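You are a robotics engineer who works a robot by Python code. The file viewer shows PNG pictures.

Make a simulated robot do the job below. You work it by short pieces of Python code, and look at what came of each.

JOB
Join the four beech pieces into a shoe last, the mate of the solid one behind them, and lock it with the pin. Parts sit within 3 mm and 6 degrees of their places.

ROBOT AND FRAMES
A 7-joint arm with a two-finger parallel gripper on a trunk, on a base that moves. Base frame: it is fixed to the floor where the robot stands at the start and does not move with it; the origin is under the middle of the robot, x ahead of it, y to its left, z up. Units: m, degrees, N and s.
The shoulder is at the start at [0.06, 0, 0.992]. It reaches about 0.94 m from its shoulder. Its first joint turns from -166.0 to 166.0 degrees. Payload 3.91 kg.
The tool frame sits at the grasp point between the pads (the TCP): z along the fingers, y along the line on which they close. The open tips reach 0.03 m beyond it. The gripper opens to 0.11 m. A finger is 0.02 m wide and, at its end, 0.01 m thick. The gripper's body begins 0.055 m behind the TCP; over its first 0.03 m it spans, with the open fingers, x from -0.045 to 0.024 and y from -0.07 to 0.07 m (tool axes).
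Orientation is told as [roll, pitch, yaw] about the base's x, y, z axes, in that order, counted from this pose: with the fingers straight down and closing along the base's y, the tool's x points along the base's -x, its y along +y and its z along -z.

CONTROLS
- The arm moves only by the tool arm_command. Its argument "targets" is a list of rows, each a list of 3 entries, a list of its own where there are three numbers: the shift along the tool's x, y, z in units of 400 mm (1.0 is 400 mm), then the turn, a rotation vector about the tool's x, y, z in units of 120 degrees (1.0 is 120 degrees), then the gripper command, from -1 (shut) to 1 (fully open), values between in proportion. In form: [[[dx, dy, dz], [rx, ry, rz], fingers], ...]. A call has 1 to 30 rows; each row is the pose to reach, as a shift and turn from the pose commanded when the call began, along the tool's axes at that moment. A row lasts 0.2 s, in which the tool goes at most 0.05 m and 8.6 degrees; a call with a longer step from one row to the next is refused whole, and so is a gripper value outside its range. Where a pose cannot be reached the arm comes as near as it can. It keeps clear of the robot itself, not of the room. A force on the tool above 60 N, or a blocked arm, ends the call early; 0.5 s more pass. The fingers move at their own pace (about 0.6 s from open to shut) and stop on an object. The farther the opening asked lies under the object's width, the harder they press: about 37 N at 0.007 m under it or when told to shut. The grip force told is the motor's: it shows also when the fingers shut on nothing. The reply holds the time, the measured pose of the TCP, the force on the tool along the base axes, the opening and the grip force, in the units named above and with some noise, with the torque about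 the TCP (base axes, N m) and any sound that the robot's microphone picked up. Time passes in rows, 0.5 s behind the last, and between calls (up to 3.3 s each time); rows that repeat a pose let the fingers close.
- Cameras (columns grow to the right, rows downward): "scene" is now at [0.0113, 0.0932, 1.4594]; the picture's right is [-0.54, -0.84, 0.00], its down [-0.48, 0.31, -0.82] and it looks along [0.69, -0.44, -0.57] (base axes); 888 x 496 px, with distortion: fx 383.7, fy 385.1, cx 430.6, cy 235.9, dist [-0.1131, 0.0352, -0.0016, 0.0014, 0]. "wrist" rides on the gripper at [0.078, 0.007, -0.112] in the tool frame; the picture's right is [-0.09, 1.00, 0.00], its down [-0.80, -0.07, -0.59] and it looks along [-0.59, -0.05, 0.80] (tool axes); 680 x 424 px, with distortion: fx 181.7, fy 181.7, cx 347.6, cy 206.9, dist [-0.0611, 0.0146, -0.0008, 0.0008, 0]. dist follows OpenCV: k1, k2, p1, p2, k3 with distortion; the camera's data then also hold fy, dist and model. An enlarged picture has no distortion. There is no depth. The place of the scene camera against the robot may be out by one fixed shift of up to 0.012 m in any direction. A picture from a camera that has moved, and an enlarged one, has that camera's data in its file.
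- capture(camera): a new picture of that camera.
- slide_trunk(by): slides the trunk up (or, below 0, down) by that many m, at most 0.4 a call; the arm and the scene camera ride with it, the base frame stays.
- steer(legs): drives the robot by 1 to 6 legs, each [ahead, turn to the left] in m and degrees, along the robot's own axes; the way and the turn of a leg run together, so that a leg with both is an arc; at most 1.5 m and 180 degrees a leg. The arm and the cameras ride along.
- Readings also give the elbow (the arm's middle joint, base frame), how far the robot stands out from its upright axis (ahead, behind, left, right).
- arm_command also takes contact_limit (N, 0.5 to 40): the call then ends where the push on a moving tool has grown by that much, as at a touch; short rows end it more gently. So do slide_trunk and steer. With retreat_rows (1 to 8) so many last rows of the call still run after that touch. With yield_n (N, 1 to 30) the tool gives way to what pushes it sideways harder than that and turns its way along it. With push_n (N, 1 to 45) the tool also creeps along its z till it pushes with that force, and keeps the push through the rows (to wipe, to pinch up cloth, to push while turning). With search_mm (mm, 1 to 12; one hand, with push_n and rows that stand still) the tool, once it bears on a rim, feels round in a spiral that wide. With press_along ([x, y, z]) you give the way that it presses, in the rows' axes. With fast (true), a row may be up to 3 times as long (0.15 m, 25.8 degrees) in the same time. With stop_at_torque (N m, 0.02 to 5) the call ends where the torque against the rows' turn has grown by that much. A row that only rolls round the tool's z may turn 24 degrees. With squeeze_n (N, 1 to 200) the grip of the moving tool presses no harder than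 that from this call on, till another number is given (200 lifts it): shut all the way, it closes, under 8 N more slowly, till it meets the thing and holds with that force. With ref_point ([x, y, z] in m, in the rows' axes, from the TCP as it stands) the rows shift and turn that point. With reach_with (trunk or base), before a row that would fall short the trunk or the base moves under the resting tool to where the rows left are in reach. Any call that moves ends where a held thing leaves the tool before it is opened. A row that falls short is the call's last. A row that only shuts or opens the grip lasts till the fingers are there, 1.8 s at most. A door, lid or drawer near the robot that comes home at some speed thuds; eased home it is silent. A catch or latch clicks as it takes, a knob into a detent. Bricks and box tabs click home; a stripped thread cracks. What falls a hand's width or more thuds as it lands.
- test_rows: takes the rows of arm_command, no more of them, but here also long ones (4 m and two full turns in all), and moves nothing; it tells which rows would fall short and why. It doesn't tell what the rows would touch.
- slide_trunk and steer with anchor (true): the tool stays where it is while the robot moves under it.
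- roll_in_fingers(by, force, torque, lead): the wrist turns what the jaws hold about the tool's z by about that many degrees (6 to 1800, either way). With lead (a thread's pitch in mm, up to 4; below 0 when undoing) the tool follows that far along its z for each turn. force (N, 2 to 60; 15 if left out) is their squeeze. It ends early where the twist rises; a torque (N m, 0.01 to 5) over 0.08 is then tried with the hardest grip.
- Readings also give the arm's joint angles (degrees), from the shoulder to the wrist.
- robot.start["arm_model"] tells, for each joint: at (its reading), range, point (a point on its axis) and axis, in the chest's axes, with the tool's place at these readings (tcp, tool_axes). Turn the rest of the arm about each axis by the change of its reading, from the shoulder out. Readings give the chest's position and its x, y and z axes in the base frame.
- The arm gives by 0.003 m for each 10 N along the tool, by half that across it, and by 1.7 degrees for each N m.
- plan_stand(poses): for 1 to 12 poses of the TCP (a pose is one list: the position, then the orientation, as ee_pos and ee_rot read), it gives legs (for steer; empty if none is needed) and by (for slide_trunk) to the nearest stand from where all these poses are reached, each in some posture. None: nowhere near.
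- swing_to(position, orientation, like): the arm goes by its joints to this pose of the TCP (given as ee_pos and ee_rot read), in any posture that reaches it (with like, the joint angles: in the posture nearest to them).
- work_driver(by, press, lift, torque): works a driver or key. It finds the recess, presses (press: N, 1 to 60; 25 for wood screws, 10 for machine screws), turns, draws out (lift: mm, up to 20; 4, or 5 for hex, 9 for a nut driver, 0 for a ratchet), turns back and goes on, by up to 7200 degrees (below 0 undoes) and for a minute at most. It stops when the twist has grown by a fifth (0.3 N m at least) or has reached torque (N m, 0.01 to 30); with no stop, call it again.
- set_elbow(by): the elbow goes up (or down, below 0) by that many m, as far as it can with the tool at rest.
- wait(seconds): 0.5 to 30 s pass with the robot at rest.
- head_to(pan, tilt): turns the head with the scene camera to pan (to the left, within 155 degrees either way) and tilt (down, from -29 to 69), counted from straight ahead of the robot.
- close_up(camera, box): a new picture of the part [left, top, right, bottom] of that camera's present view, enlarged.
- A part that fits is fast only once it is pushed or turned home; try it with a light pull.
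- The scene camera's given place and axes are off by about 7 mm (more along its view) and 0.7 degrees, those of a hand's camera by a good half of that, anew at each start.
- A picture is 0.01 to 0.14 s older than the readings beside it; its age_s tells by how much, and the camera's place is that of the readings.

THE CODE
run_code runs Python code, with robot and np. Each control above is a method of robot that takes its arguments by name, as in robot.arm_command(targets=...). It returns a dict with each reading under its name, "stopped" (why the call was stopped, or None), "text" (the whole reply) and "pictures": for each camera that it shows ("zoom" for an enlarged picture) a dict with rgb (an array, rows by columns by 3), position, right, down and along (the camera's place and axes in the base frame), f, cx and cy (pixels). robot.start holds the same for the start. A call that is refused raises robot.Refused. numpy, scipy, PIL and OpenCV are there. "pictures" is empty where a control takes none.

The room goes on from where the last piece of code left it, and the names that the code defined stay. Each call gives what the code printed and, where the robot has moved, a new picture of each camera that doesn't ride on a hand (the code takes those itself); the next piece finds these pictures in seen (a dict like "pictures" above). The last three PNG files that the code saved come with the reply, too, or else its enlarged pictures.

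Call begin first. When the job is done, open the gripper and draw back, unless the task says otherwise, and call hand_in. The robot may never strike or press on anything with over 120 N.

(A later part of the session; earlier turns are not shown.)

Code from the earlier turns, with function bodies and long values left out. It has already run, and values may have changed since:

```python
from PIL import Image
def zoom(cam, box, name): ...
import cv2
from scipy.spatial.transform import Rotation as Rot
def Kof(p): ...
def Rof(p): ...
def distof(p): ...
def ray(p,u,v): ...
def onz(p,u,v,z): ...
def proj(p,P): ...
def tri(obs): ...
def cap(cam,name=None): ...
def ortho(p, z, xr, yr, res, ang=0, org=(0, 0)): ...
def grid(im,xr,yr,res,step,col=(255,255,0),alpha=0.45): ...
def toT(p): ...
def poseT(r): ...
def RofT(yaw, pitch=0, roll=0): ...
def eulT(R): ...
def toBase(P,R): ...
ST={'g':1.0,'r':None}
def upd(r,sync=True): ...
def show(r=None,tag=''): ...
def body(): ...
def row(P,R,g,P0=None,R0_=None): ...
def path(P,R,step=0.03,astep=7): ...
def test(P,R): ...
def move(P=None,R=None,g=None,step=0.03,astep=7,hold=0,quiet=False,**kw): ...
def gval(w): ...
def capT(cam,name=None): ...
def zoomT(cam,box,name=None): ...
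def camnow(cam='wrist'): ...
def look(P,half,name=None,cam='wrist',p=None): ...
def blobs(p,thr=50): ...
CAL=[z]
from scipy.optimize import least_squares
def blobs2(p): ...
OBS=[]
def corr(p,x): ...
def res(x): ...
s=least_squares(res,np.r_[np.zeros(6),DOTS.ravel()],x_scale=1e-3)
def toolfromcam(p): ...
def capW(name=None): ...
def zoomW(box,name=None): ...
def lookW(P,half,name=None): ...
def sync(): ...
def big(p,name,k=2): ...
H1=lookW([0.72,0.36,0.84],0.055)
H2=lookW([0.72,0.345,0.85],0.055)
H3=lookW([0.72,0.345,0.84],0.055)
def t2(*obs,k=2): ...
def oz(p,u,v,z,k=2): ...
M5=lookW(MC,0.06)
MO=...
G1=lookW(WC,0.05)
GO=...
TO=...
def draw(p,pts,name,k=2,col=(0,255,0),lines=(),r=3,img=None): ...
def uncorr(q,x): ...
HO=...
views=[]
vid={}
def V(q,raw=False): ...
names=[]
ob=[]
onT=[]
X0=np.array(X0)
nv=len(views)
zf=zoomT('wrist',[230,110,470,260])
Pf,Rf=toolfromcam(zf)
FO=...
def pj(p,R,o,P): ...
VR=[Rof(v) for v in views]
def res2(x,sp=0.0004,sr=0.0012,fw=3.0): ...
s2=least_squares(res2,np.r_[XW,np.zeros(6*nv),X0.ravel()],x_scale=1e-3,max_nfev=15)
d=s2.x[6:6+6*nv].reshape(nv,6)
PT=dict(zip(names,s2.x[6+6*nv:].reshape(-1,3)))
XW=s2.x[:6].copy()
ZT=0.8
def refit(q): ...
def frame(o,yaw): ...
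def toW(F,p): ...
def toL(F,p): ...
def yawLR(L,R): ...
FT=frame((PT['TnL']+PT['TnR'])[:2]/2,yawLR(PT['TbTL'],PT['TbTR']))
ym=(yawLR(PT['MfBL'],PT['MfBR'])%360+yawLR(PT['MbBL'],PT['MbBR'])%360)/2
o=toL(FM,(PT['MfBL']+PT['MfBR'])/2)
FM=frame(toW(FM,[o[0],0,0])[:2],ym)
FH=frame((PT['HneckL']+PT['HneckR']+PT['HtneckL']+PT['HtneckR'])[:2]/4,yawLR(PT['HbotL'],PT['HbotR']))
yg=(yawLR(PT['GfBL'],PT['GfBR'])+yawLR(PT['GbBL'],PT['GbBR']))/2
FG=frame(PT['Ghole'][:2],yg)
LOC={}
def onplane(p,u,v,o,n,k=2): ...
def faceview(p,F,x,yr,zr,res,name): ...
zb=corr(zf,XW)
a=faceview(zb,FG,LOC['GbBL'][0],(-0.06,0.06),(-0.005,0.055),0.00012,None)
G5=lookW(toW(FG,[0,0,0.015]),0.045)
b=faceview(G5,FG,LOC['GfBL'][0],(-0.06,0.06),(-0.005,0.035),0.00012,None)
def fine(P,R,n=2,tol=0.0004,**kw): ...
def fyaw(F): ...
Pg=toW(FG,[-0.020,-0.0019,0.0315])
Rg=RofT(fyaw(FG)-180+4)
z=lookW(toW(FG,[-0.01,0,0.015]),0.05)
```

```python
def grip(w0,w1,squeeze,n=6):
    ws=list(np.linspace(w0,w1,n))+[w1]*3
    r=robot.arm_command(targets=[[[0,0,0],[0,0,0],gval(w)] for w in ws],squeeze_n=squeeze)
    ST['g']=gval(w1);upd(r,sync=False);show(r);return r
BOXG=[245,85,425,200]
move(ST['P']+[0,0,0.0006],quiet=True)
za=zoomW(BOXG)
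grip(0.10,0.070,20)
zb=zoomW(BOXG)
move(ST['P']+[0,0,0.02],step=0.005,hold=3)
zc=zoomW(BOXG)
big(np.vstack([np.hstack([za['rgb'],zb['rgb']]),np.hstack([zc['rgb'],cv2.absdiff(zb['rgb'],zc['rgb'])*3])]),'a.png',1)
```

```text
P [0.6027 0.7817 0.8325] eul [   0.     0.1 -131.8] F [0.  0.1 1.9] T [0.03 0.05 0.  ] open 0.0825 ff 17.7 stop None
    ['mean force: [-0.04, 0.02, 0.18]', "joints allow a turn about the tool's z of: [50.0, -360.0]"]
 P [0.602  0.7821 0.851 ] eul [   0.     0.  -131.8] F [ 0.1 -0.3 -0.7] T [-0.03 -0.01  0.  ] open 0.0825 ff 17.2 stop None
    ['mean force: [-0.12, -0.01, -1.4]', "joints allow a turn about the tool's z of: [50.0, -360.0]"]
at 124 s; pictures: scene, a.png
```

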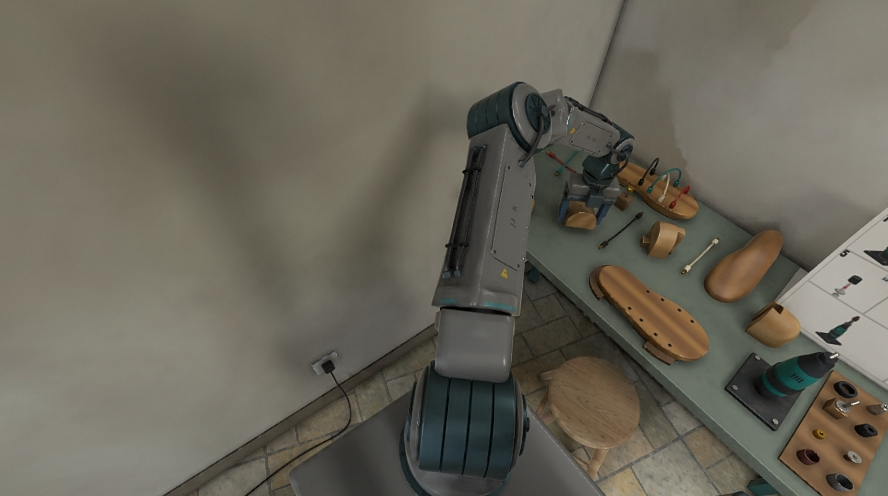

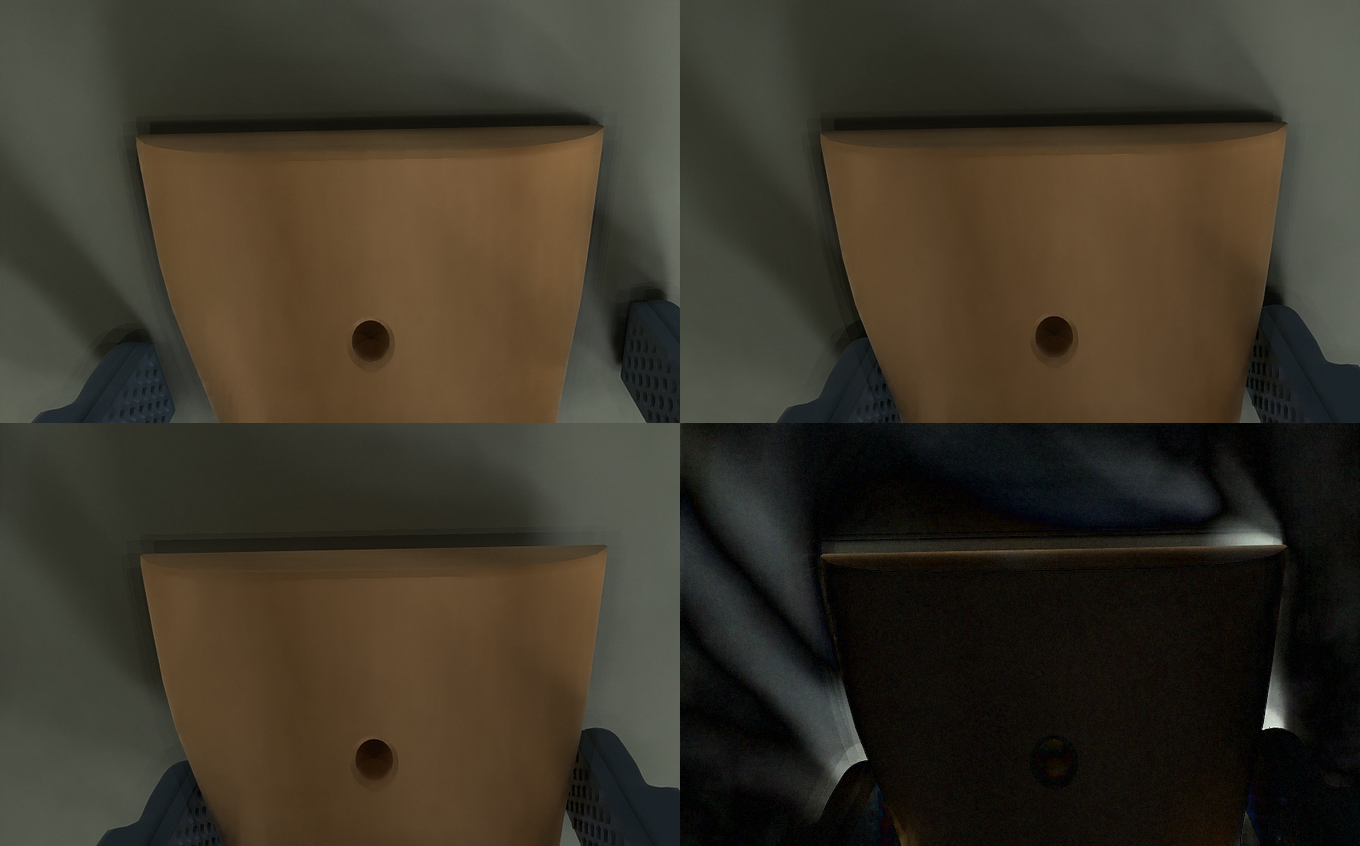

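```python
Ps=np.array([0.655,0.82,0.851]);Rs=RofT(-86)
print(test(Ps,Rs))
move(Ps,Rs,step=0.015,astep=5,hold=2)
sync()
r=move([0.655,0.82,0.836],Rs,step=0.004,contact_limit=3)
r=move([0.655,0.82,0.828],Rs,step=0.001,contact_limit=2)
p=capW();print(p['tP'])
```

```text
every row is in reach
 P [0.6549 0.818  0.8506] eul [ -0.1   0.2 -86.4] F [ 0.8 -0.3 -2.6] T [-0.01 -0.02 -0.01] open 0.0825 ff 17.8 stop None
    ['mean force: [-0.22, 0.52, -1.4]', "joints allow a turn about the tool's z of: [80.0, -290.0]"]
 P [0.6546 0.8202 0.8387] eul [ -0.1   0.3 -85.8] F [-0.9  0.4 -0.9] T [ 0.01 -0.03 -0.02] open 0.0825 ff 18.2 stop None
    ["joints allow a turn about the tool's z of: [80.0, -290.0]"]
!! err 0.0037 P [0.656  0.8217 0.8311] eul [ -0.1   0.3 -85.8] F [-1.5  0.6  2. ] T [0.03 0.11 0.01] open 0.0753 ff 18.7 stop stopped in row 8: the held thing left the tool; the commanded pose is now the measured one
    ["joints allow a turn about the tool's z of: [80.0, -290.0]", 'stopped in row 8: the held thing left the tool; the commanded pose is now the measured one']
[0.6549 0.8198 0.8315]
at 129 s; pictures: scene
```

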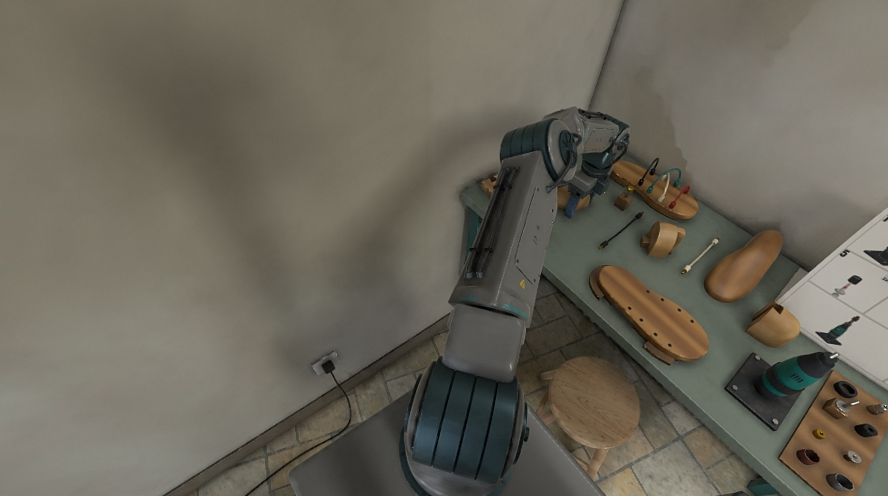

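```python
zd=zoomW(BOXG);w=capW()
big(np.vstack([np.hstack([zc['rgb'],zd['rgb']])]),'a.png',1);big(w,'b.png')
print(ST['r']['text'])
```

```text
clock: 129.4
ee_pos: [0.9935, -0.3441, 0.8311]
ee_rot: [-0.1, 0.3, -156.3]
force: [0.1, 1.6, 2.0]
ft_torque: [0.11, 0.01, 0.01]
opening: 0.0753
finger_force: 18.7
joint angles: [51.3, 73.3, -37.9, 51.9, 40.6, 65.4, 92.1]
elbow: [0.8258, -0.0543, 1.1575]
joints allow a turn about the tool's z of: [80.0, -290.0]
trunk travel left (down, up): [-0.521, 0.089]
robot x, y, heading: [0.4652, 0.1396, 19.3]
stands out: [0.439, 0.252, 0.258, 0.688]
chest position: [0.4662, 0.1389, 1.0747]
chest axes: [[0.9438, 0.3305, 0.0], [-0.3305, 0.9438, 0.0001], [0.0, -0.0001, 1.0]]
head pan, tilt: [-34.9, 50.1]
stopped in row 8: the held thing left the tool; the commanded pose is now the measured one
at 129 s; pictures: a.png, b.png
```

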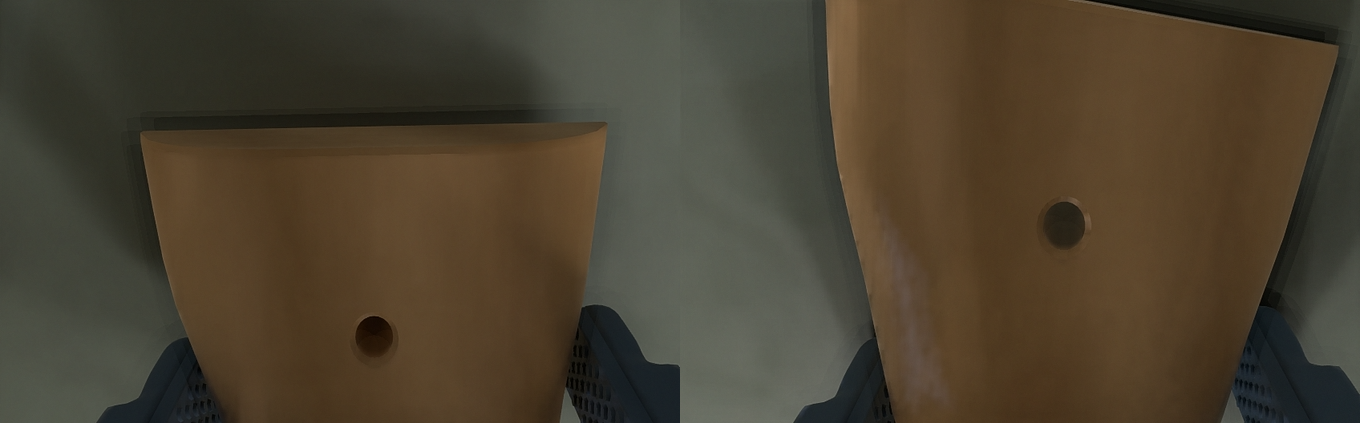

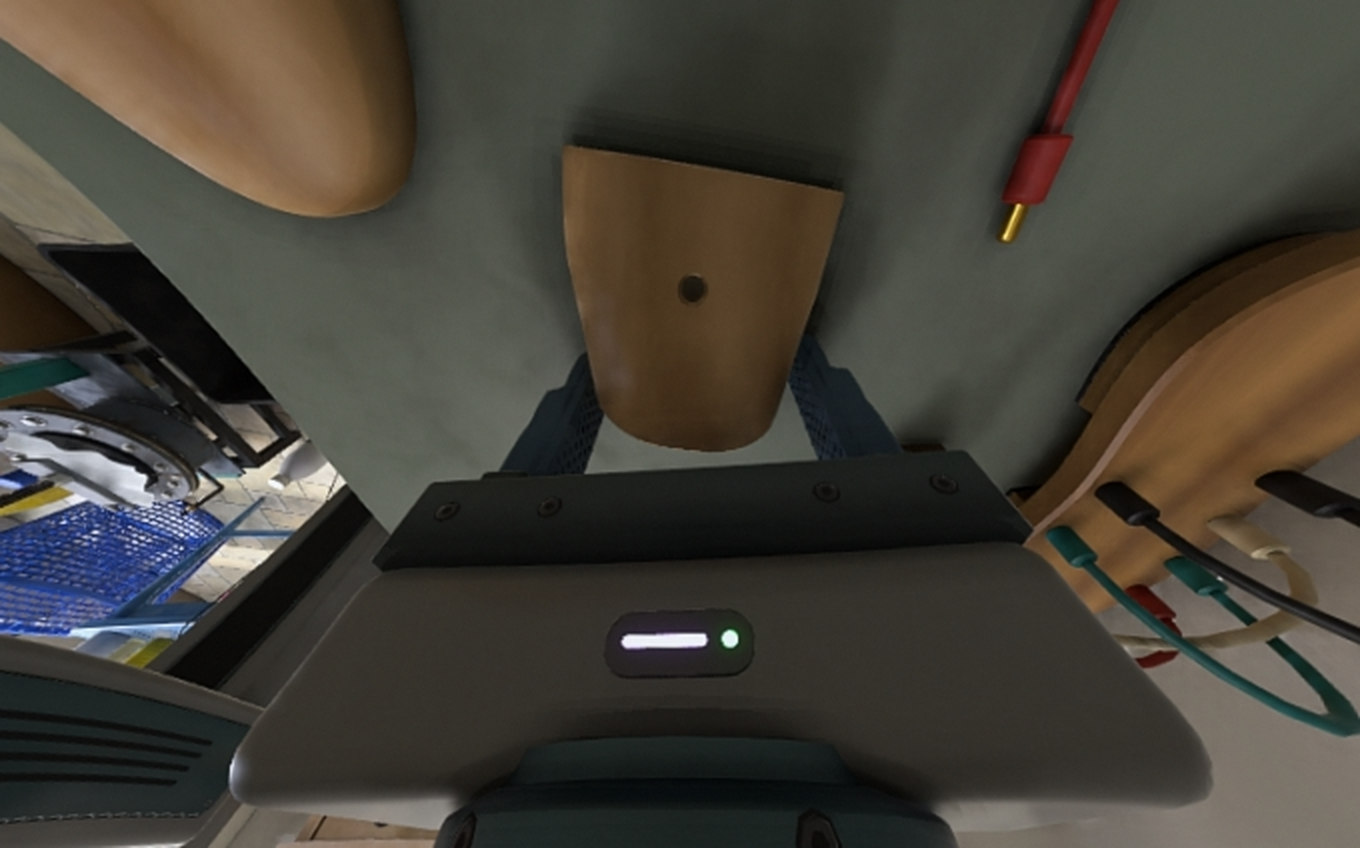

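```python
r=robot.arm_command(targets=[[[0,0,0],[0,0,0],gval(0.07)]]*6,squeeze_n=2);upd(r,sync=False);show()
ze=zoomW(BOXG)
r=robot.arm_command(targets=[[[0,0,0],[0,0,0],gval(w)] for w in np.linspace(0.076,0.105,10)],squeeze_n=2);upd(r,sync=False);show();ST['g']=gval(0.105)
zf2=zoomW(BOXG);w=capW()
big(np.vstack([np.hstack([ze['rgb'],zf2['rgb']])]),'a.png',1);big(w,'b.png')
```

```text
P [0.6563 0.8218 0.8311] eul [ -0.2   0.2 -85.8] F [ 0.2 -0.5 -0.6] T [-0.03  0.03  0.02] open 0.0753 ff 3.9 stop None
    ['mean force: [-0.24, -0.2, -0.41]', "joints allow a turn about the tool's z of: [80.0, -290.0]"]
 P [0.6564 0.822  0.8311] eul [ -0.3   0.1 -85.9] F [ 0.6 -0.5  0.5] T [0.02 0.02 0.01] open 0.1058 ff 0.1 stop None
    ['mean force: [-0.07, 0.07, 0.02]', "joints allow a turn about the tool's z of: [80.0, -290.0]"]
at 133 s; pictures: scene, a.png, b.png
```

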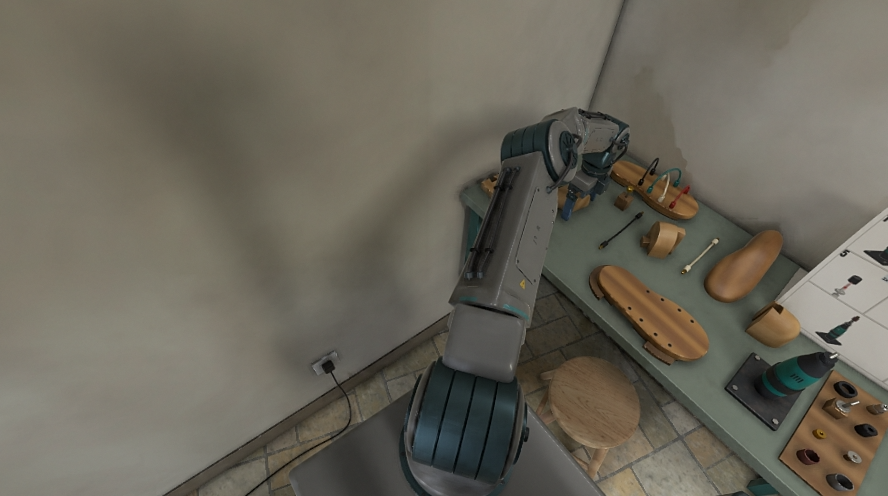

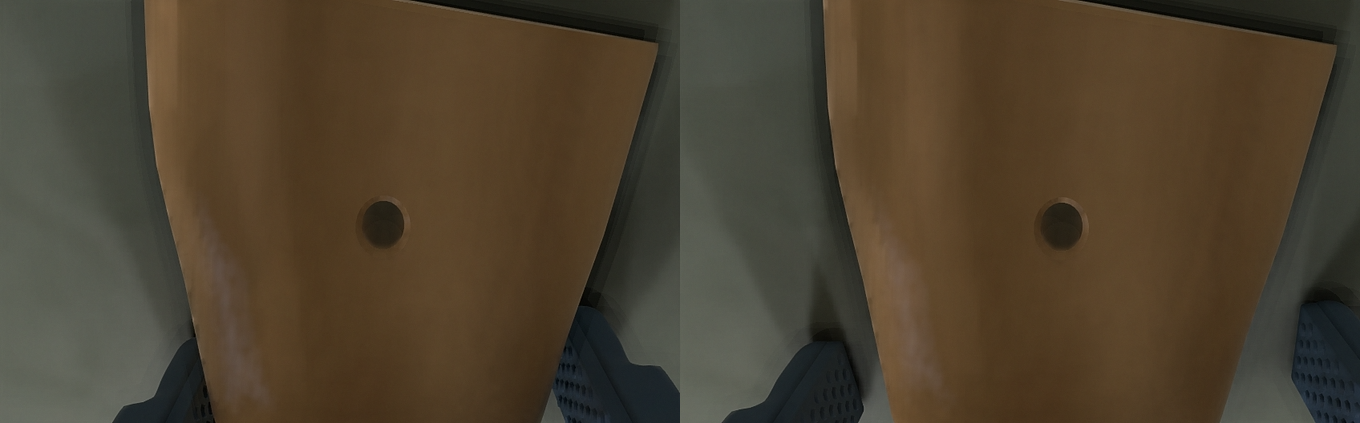

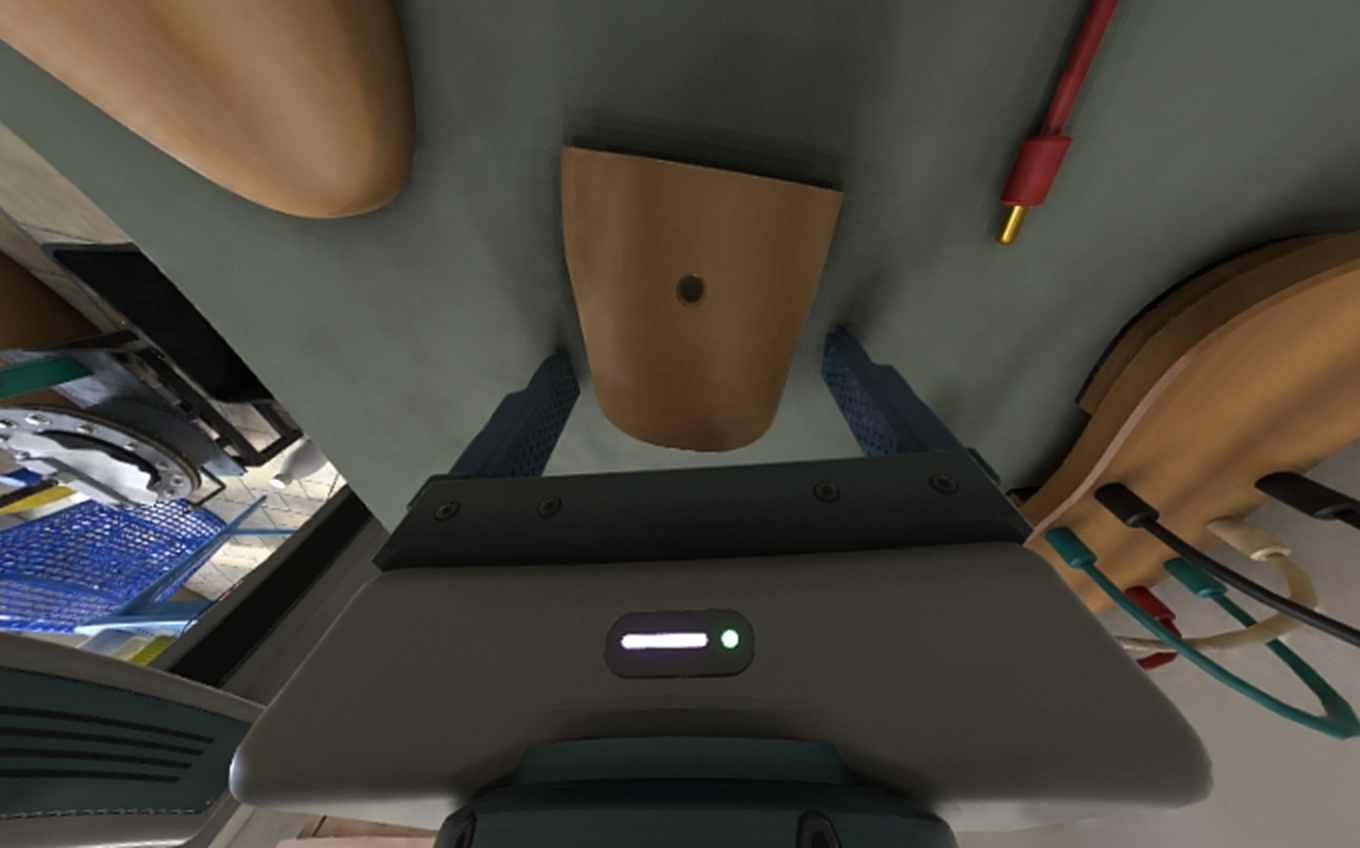

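```python
sync()
move(ST['P']+[0,0,0.09],g=1.0,step=0.015,hold=2)
G6=lookW([0.655,0.85,0.815],0.055);big(G6,'a.png')
print(oz(w,562,146,0.8),oz(w,842,190,0.8),oz(w,691,289,0.8306))
```

```text
P [0.6549 0.8198 0.9226] eul [ -0.3   0.1 -85.9] F [-0.  -0.3  0.3] T [0.02 0.02 0.01] open 0.1098 ff 0.0 stop None
    ['mean force: [-0.62, 0.03, 0.29]', "joints allow a turn about the tool's z of: [80.0, -290.0]"]
[0.614  0.8972 0.8   ] [0.7035 0.8842 0.8   ] [0.6543 0.8611 0.8306]
at 135 s; pictures: scene, a.png
```

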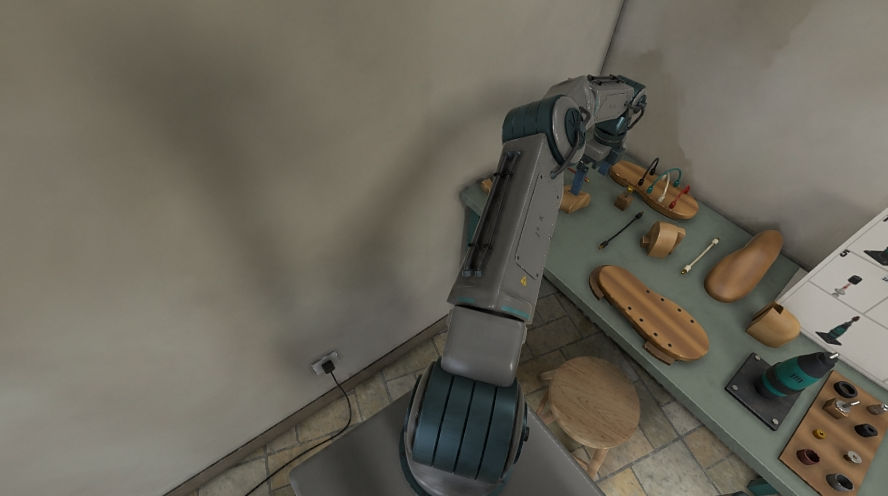

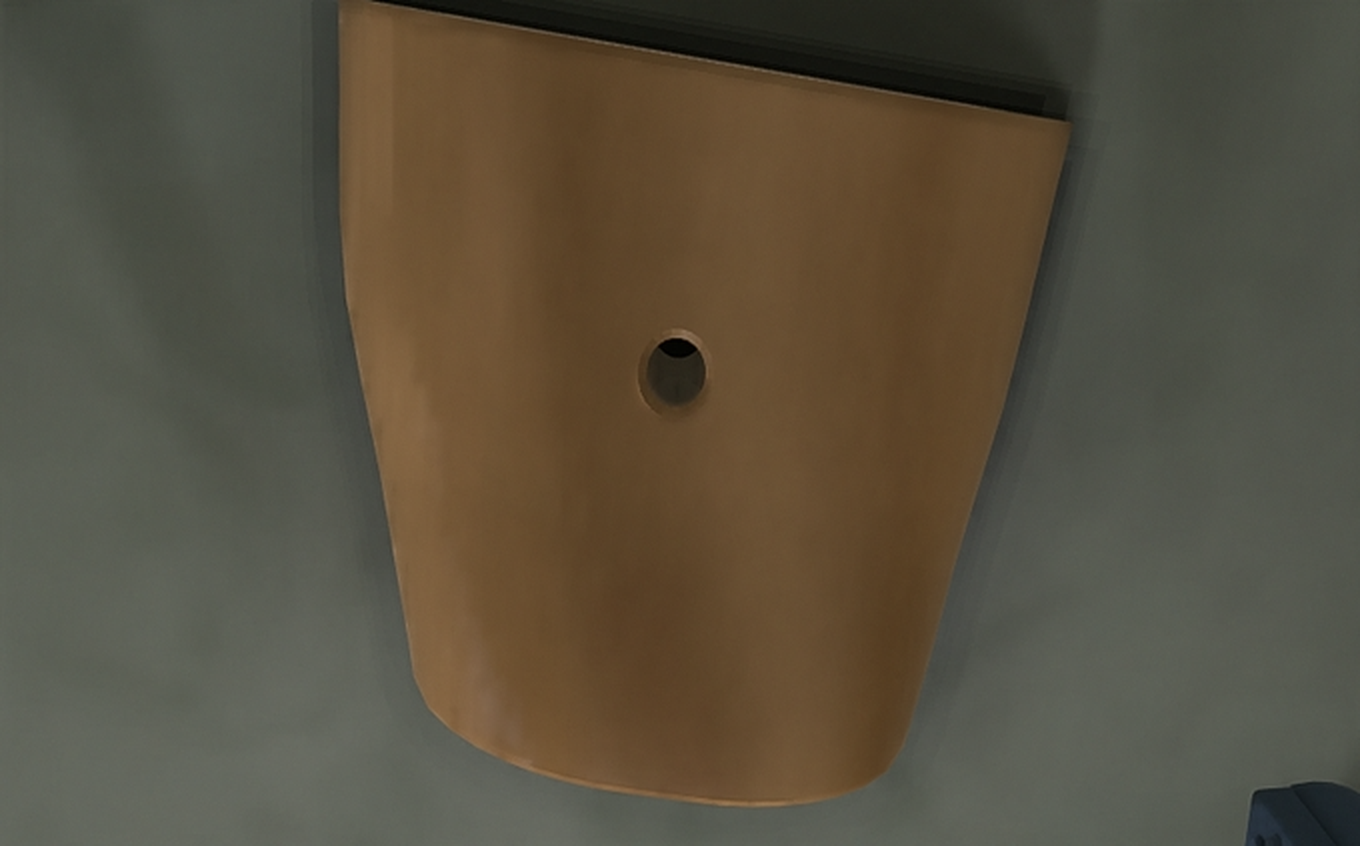

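```python
move([0.58,0.85,0.96],RofT(-20),quiet=True)
move([0.535,0.88,0.95],RofT(89),quiet=True);body()
Pt=toW(FT,[0.075,0.0026,0.034]);Rt=RofT(fyaw(FT)+180)
move(Pt+[0,0,0.06],Rt,step=0.02,hold=1);body()
fine(Pt+[0,0,0.06],Rt)
r=move(Pt+[0,0,0.0],Rt,step=0.005,contact_limit=4)
fine(Pt,Rt,n=1,contact_limit=4);body()
BOXT=[215,45,455,195+45]
z=zoomW([200,50,480,225]);draw(z,[toW(FT,LOC[n]) for n in LOC if n[0]=='T'],'a.png');
```

```text
base [0.024  0.4854 1.0743] head 89.8 joints [53.4, 45.1, -5.0, 78.3, 4.3, 56.5, -58.6] elbow [0.2636 0.7184 1.3155] trunk [-0.521, 0.089]
 P [0.5326 0.9573 0.8957] eul [-0.2 -0.2 89.1] F [ 0.1  0.1 -0.3] T [-0.03 -0.01 -0.02] open 0.1098 ff 0.0 stop None
    ["joints allow a turn about the tool's z of: [250.0, -140.0]"]
base [0.024  0.4853 1.0744] head 89.8 joints [48.5, 56.3, -4.6, 65.9, 4.6, 57.7, -52.6] elbow [0.2792 0.7638 1.2547] trunk [-0.521, 0.089]
fine [-2.57  0.29 -0.93] [-0.22  0.16  0.1 ]
 P [0.5298 0.9554 0.8328] eul [ 0.1  0.2 88.9] F [-0.5 -0.2 -0.5] T [-0.01 -0.01  0.01] open 0.1098 ff 0.1 stop None
    ["joints allow a turn about the tool's z of: [250.0, -150.0]"]
fine [-0.35  0.93 -0.76] [-0.18  0.11  0.01]
base [0.0241 0.4855 1.0743] head 89.8 joints [48.5, 61.7, -4.3, 65.7, 4.6, 52.9, -52.5] elbow [0.2907 0.7757 1.2205] trunk [-0.521, 0.089]
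at 147 s; pictures: scene, a.png
```

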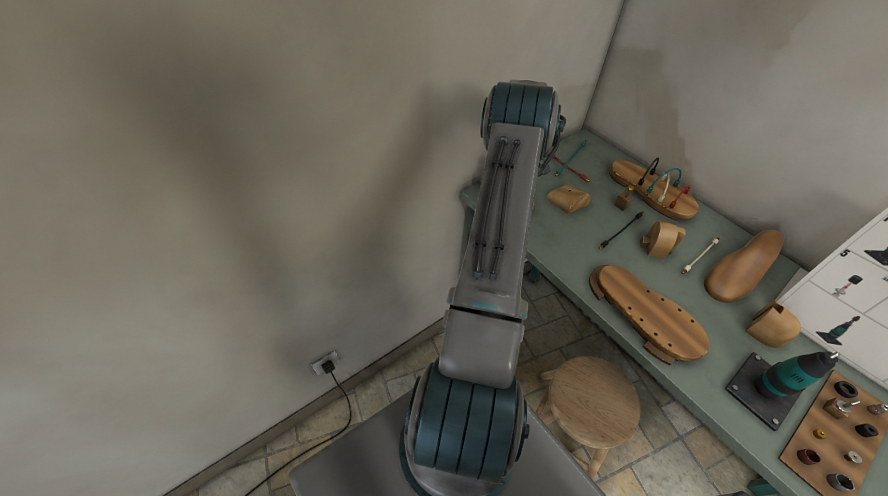

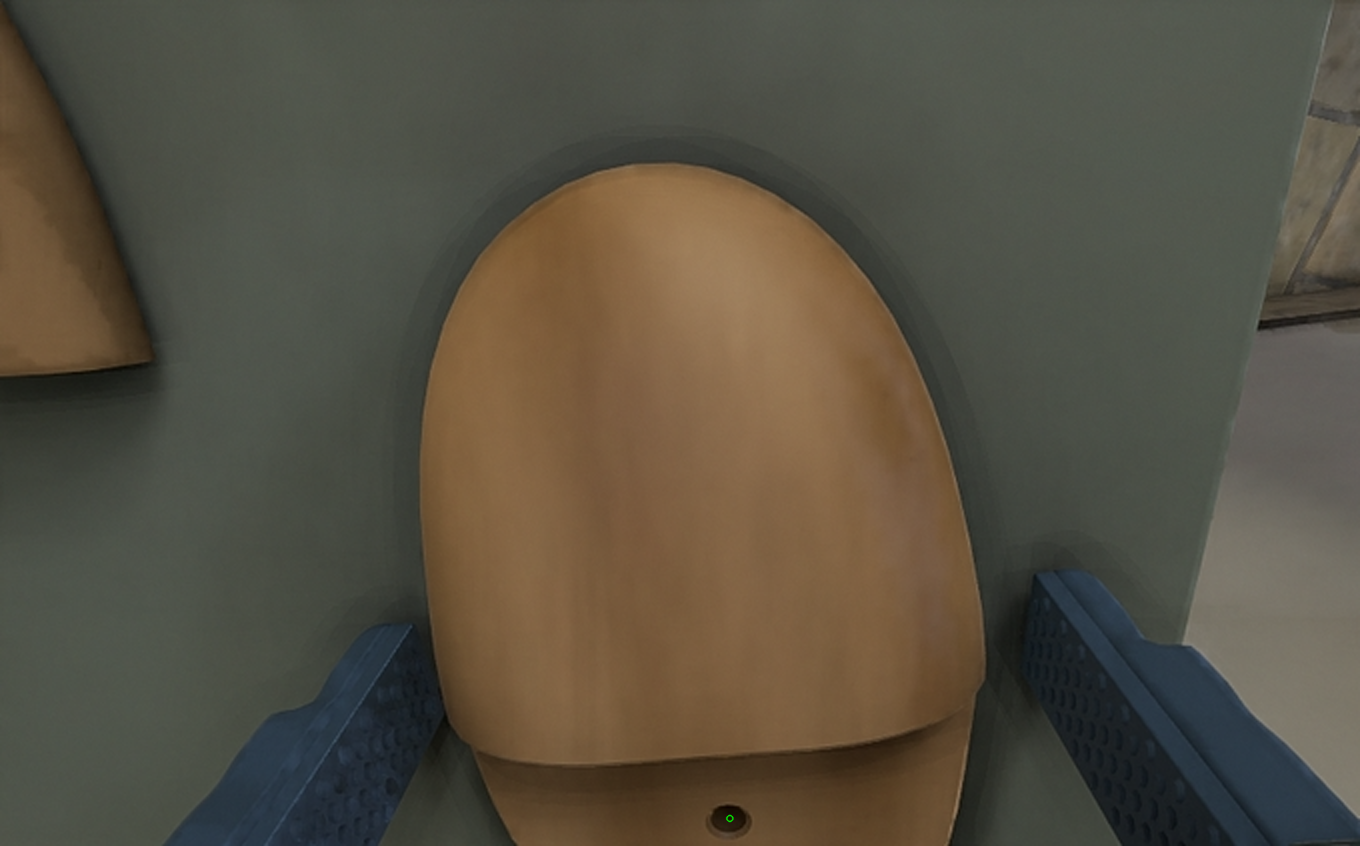

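```python
BOXT=[200,65,480,240]
grip(0.105,0.078,25)
zb=zoomW(BOXT)
move(ST['P']+[0,-0.002,0.02],step=0.005,hold=3)
zc=zoomW(BOXT)
big(np.vstack([np.hstack([zb['rgb'],zc['rgb']])]),'a.png',1)
print(zb['tP'])
```

```text
P [0.5317 0.9562 0.8369] eul [ 0.   0.2 88.9] F [-0.8 -0.5  0.6] T [0.06 0.1  0.  ] open 0.0905 ff 22.2 stop None
    ['mean force: [0.04, 0.15, 0.68]', "joints allow a turn about the tool's z of: [250.0, -150.0]"]
 P [0.5338 0.9544 0.8548] eul [ 0.1  0.2 88.9] F [-0.9 -0.6 -2.1] T [ 0.01 -0.   -0.02] open 0.0905 ff 21.4 stop None
    ['mean force: [-0.16, -0.14, -1.72]', "joints allow a turn about the tool's z of: [250.0, -150.0]"]
[0.5306 0.9563 0.835 ]
at 151 s; pictures: scene, a.png
```

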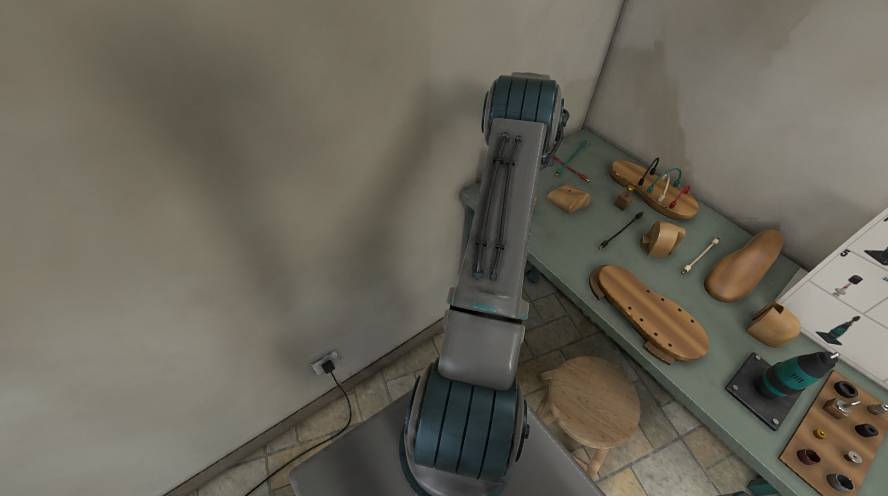

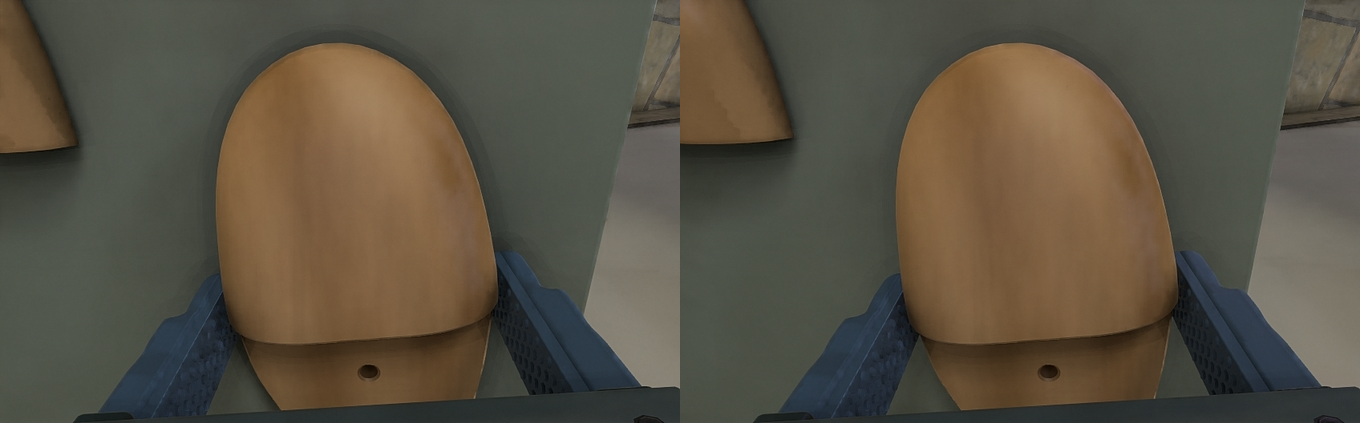

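```python
move([0.53,0.93,0.905],step=0.015,quiet=True)
move([0.52,0.83,0.91],step=0.02,quiet=True)
move(None,RofT(0),astep=6,quiet=True)
move(None,RofT(-90),astep=6,hold=1);body()
move([0.515,0.905,0.86],step=0.012,hold=2);body()
zd=zoomW(BOXT)
big(np.vstack([np.hstack([zc['rgb'],zd['rgb']])]),'a.png',1)
print(zd['tP'],eulT(zd['tR']),eulT(zb['tR']))
```

```text
P [0.5206 0.8298 0.9111] eul [  0.    0.1 -90.1] F [ 0.2  0.3 -1.6] T [-0.01 -0.03 -0.02] open 0.0905 ff 21.6 stop None
    ["joints allow a turn about the tool's z of: [90.0, -330.0]"]
base [0.0241 0.4855 1.0745] head 89.8 joints [31.0, 52.4, -45.5, 89.5, 42.8, 56.6, 90.3] elbow [0.2108 0.8013 1.2857] trunk [-0.521, 0.089]
 P [0.5139 0.906  0.8607] eul [  0.1   0.2 -90. ] F [ 0.3 -0.3 -0.1] T [-0.01  0.03  0.01] open 0.0905 ff 21.7 stop None
    ['mean force: [-0.09, 0.0, -2.32]', "joints allow a turn about the tool's z of: [80.0, -330.0]"]
base [0.0241 0.4855 1.0746] head 89.8 joints [28.9, 60.7, -42.4, 80.1, 44.9, 56.5, 98.1] elbow [0.2145 0.8325 1.2361] trunk [-0.521, 0.089]
[0.5138 0.9055 0.86  ] [  0.1505   0.1852 -90.0868] [ 0.0533  0.1591 88.9198]
at 163 s; pictures: scene, a.png
```

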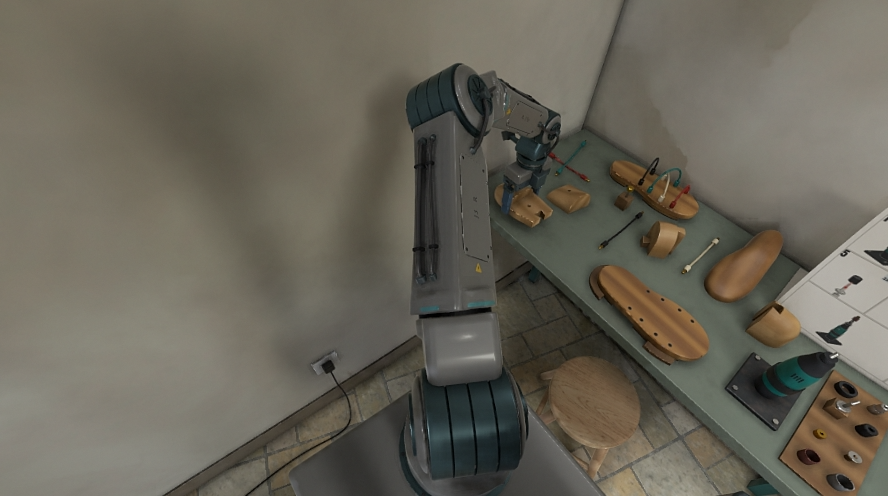

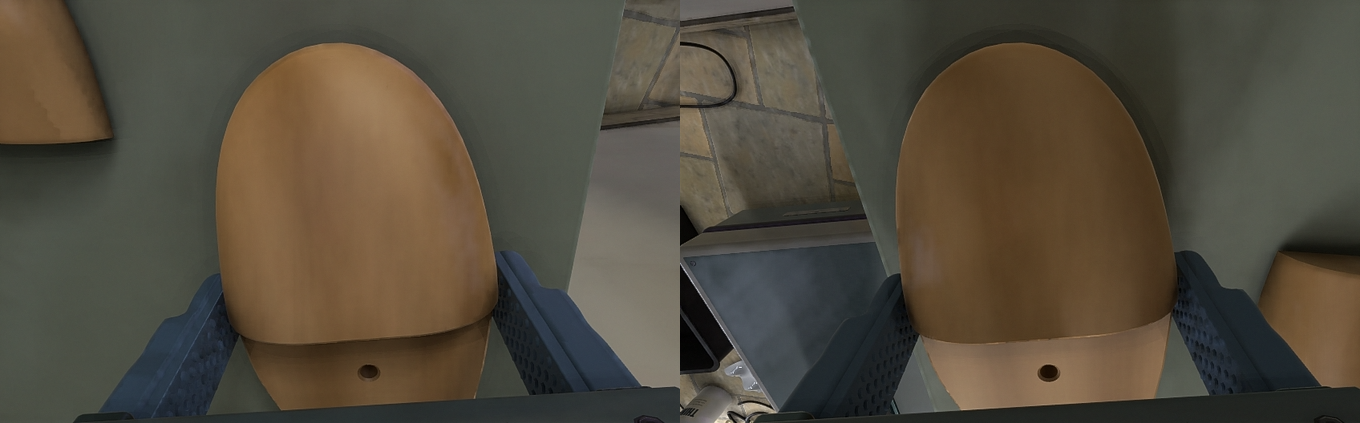

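```python
def release(w0,w1,n=6):
    r=robot.arm_command(targets=[[[0,0,0],[0,0,0],gval(w)] for w in list(np.linspace(w0,w1,n))+[w1]])
    ST['g']=gval(w1);upd(r,sync=False);show(r);return r
sync()
r=move([0.515,0.905,0.839],step=0.004,contact_limit=3)
r=move([0.515,0.905,0.831],step=0.0007,contact_limit=2)
ze=zoomW(BOXT);print(ze['tP'])
release(0.09,0.108)
zf2=zoomW(BOXT)
sync();move(ST['P']+[0,0,0.06],step=0.012,quiet=True)
move([0.515,0.81,0.90],step=0.02,hold=2)
T4=lookW([0.517,0.855,0.817],0.05);big(T4,'b.png')
big(np.vstack([np.hstack([ze['rgb'],zf2['rgb']])]),'a.png',1)
```

```text
P [0.5149 0.9046 0.8395] eul [  0.    0.2 -90. ] F [ 0.2  0.  -1.6] T [-0.01 -0.03 -0.02] open 0.0905 ff 21.5 stop None
    ["joints allow a turn about the tool's z of: [80.0, -330.0]"]
!! err 0.0043 P [0.5162 0.9061 0.835 ] eul [  0.1   0.3 -90. ] F [ 0.7 -0.5 -3. ] T [-0.01  0.   -0.02] open 0.0905 ff 21.7 stop stopped in row 11: the force on the tool changed by as much as was asked; the commanded pose now lies on the row's line, as far along as the tool got
    ["joints allow a turn about the tool's z of: [80.0, -330.0]", "stopped in row 11: the force on the tool changed by as much as was asked; the commanded pose now lies on the row's line, as far along as the tool got"]
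[0.5161 0.9063 0.834 ]
 P [0.5164 0.9059 0.835 ] eul [ -0.1   0.  -90. ] F [0.1 0.2 0. ] T [0.   0.01 0.03] open 0.1078 ff 0.1 stop None
    ['mean force: [0.06, 0.12, -0.59]', "joints allow a turn about the tool's z of: [80.0, -330.0]"]
 P [0.5129 0.81   0.9006] eul [  0.   0. -90.] F [ 0.3 -0.6 -0.3] T [ 0.01 -0.   -0.02] open 0.1078 ff 0.1 stop None
    ['mean force: [-0.09, -0.29, 0.46]', "joints allow a turn about the tool's z of: [100.0, -330.0]"]
at 172 s; pictures: scene, b.png, a.png
```

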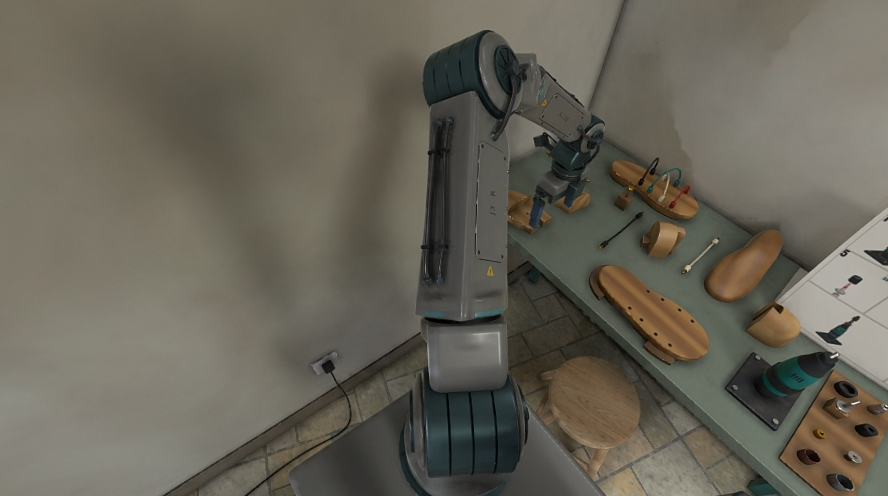

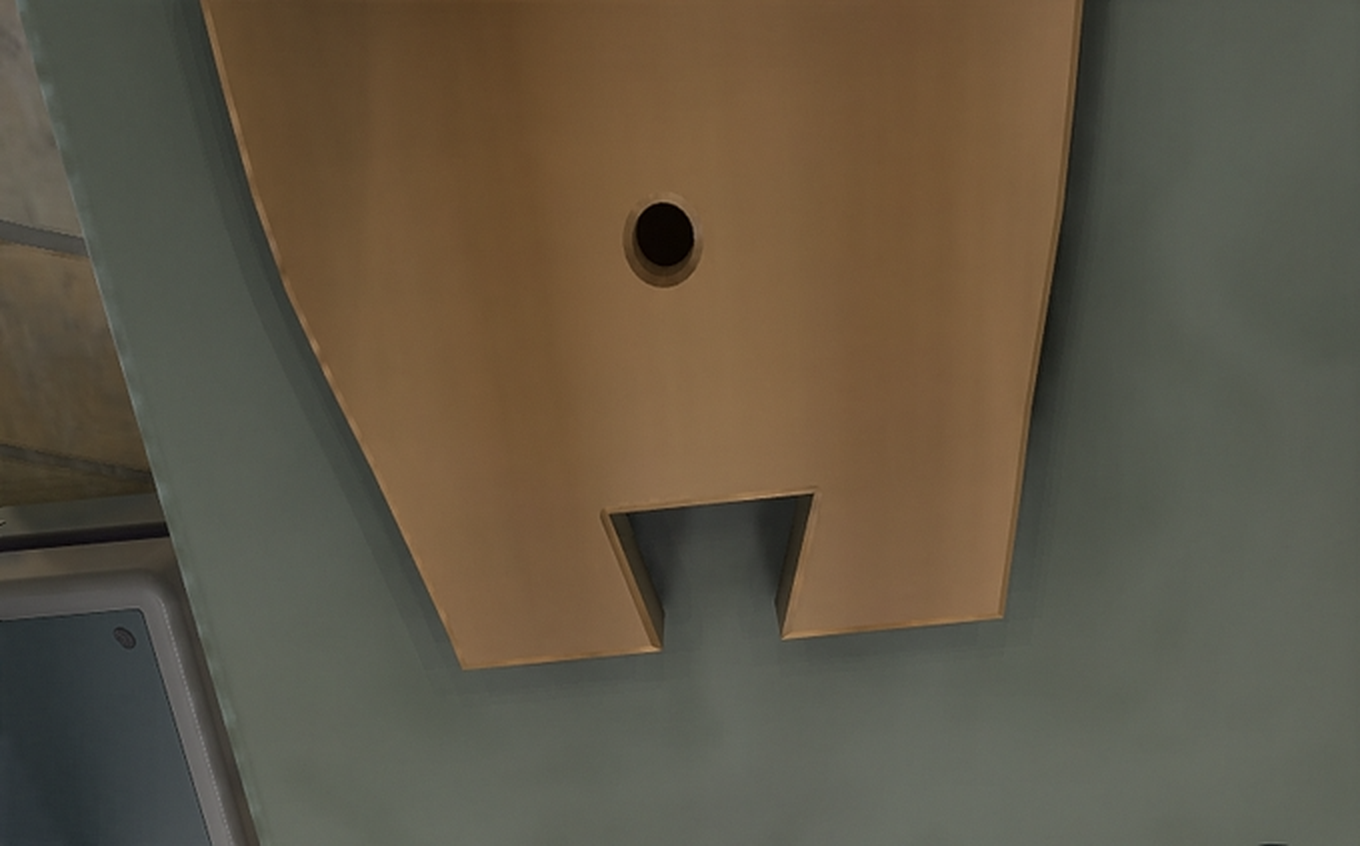

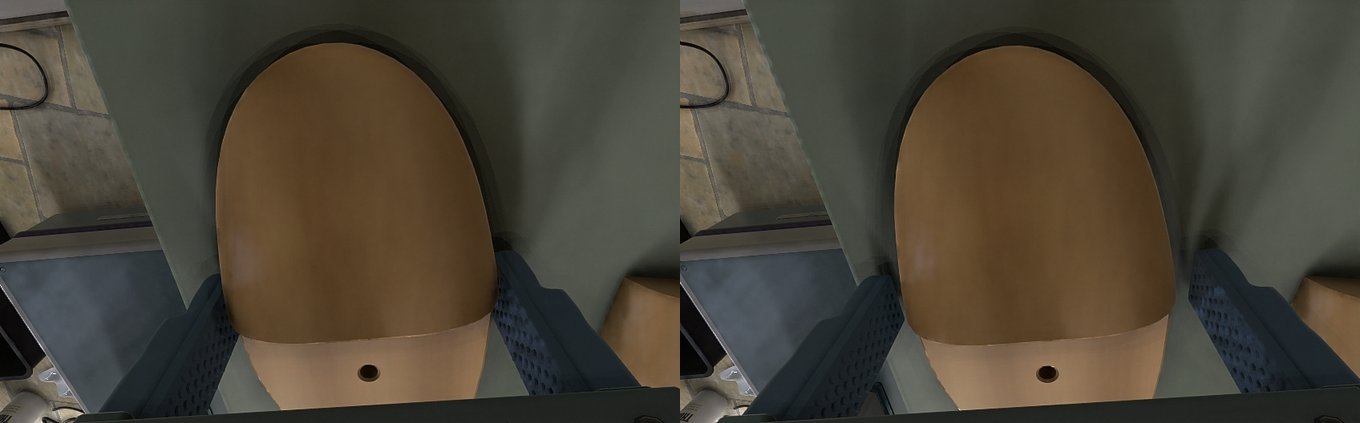

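```python
def fitplanar(obs,F0,k=2,z=None):
    # obs: (pic, localpoint, u, v)
    def f(x):
        F=frame([x[0],x[1],F0[0][2]],x[2]*1000)
        return np.concatenate([proj(p,toW(F,l))[0]-((np.array([u,v])+.5)/k-.5) for p,l,u,v in obs])
    s=least_squares(f,[F0[0][0],F0[0][1],fyaw(F0)/1000],x_scale=1e-3)
    F=frame([s.x[0],s.x[1],F0[0][2]],s.x[2]*1000);print('fit',F[0],round(fyaw(F),2),'res',s.fun.round(1));return F
for n in ('TbTL','TbTR','TnL','TnR','TiL','TiR','Thole'): LOC[n][2]=0.0168
FT=fitplanar([(T4,LOC['TbTL'],463,670),(T4,LOC['TbTR'],1004,618),(T4,LOC['TnL'],661,651),(T4,LOC['TnR'],782,639),(T4,LOC['TiL'],608,514),(T4,LOC['TiR'],814,493),(T4,LOC['Thole'],664,236)],frame([0.518,0.831],90))
for n,(u,v) in dict(TbTL=(463,670),TbTR=(1004,618),TnL=(661,651),TnR=(782,639),TiL=(608,514),TiR=(814,493),Thole=(663,240)).items(): print(n,(toL(FT,oz(T4,u,v,0.8168))*1000).round(2),(LOC[n]*1000).round(2))
def darkc(p,P,rad=30):
    c=proj(p,P)[0];g=p['rgb'].astype(float)[...,0]
    Y,X=np.mgrid[:g.shape[0],:g.shape[1]];m=np.hypot(X-c[0],Y-c[1])<rad
    lo=np.percentile(g[m],3);hi=np.percentile(g[m],80);wgt=np.clip((lo+0.45*(hi-lo)-g)/(0.2*(hi-lo)),0,1)*m
    return np.array([(wgt*X).sum(),(wgt*Y).sum()])/wgt.sum()
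def toolvis():
    z=lookW(toW(FT,LOC['Thole']),0.03);c=darkc(z,toW(FT,LOC['Thole']),50);Pw=onz(z,c[0],c[1],0.816)
    return z['tP'],z['tP']-(Pw-toW(FT,LOC['Thole']))
sync();P0=ST['P'].copy();a0,b0=toolvis()
for d in [(0.5,0,0),(1,0,0),(1.5,0,0),(1,0,0),(0.5,0,0),(0,0,0),(0,0.5,0),(0,1,0),(0,0.5,0),(0,0,0),(0,0,0),(0,0,-1),(0,0,-2),(0,0,-5),(0,0,-10),(0,0,0)]:
    move(P0+np.array(d)/1000,quiet=True);a,b=toolvis();print(d,((a-a0)*1000).round(2),((b-b0)*1000).round(2)[:2],((ST['mP']-a0)*1000).round(2))
```

```text
fit [0.52   0.8305 0.8   ] 90.26 res [-0.4 -2.8 -0.2 -1.3  0.3 -0.6 -0.9  0.2  0.9  0.   2.   0.6 -1.7  2.8]
TbTL [-0.26 33.96 16.8 ] [ 0.45 33.92 16.8 ]
TbTR [  0.12 -36.47  16.8 ] [  0.45 -36.4   16.8 ]
TnL [-0.13  7.81 16.8 ] [ 0.01  7.72 16.8 ]
TnR [ 0.01 -7.96 16.8 ] [-0.01 -7.72 16.8 ]
TiL [16.89 12.7  16.8 ] [16.87 12.48 16.8 ]
TiR [ 17.03 -12.7   16.8 ] [ 16.84 -13.19  16.8 ]
Thole [44.49  3.17 16.8 ] [44.36  3.45 16.8 ]
(0.5, 0, 0) [-0.38 -1.93 -0.18] [ 0.78 -0.05] [-0.37 -1.66  1.34]
(1, 0, 0) [-0.25  0.65  1.01] [1.53 0.17] [ 0.22 -0.28  1.34]
(1.5, 0, 0) [-0.29  0.54  0.92] [1.84 0.24] [ 0.32 -0.32  1.34]
(1, 0, 0) [-0.39  0.58  0.91] [1.79 0.21] [ 0.19 -0.38  1.24]
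(0.5, 0, 0) [-0.28 -0.85  1.27] [0.94 0.14] [-0.52 -1.19  1.24]
(0, 0, 0) [-0.25 -0.75  1.27] [0.49 0.32] [-0.49 -1.09  1.24]
(0, 0.5, 0) [-1.79  1.03  0.01] [0.09 0.26] [-1.69  0.61  0.64]
(0, 1, 0) [-0.72  0.62  0.73] [0.16 1.47] [-1.22  2.24  1.44]
(0, 0.5, 0) [-0.91  0.17  0.1 ] [0.11 1.18] [-0.69 -0.17  1.24]
(0, 0, 0) [-0.74 -2.13  0.81] [ 0.25 -0.49] [-1.74 -0.44  0.74]
(0, 0, 0) [-0.73 -2.05  0.82] [ 0.23 -0.57] [-1.71 -0.34  0.64]
(0, 0, -1) [ 0.17  0.28 -0.  ] [0.6  0.04] [-1.02 -0.8   0.24]
(0, 0, -2) [-1.4  -0.39 -0.01] [-0.36  0.19] [-1.2  -0.41 -1.16]
(0, 0, -5) [-1.44  0.17 -4.63] [-0.43  0.51] [-1.74 -0.44 -3.76]
(0, 0, -10) [-0.95 -0.29 -9.65] [ 0.56 -0.56] [-0.89 -0.74 -8.86]
(0, 0, 0) [ 0.1  -0.69  0.87] [0.36 0.25] [-1.09 -0.99  2.74]
at 179 s; pictures: scene, 313_zoom.png, 316_zoom.png, 319_zoom.png
```

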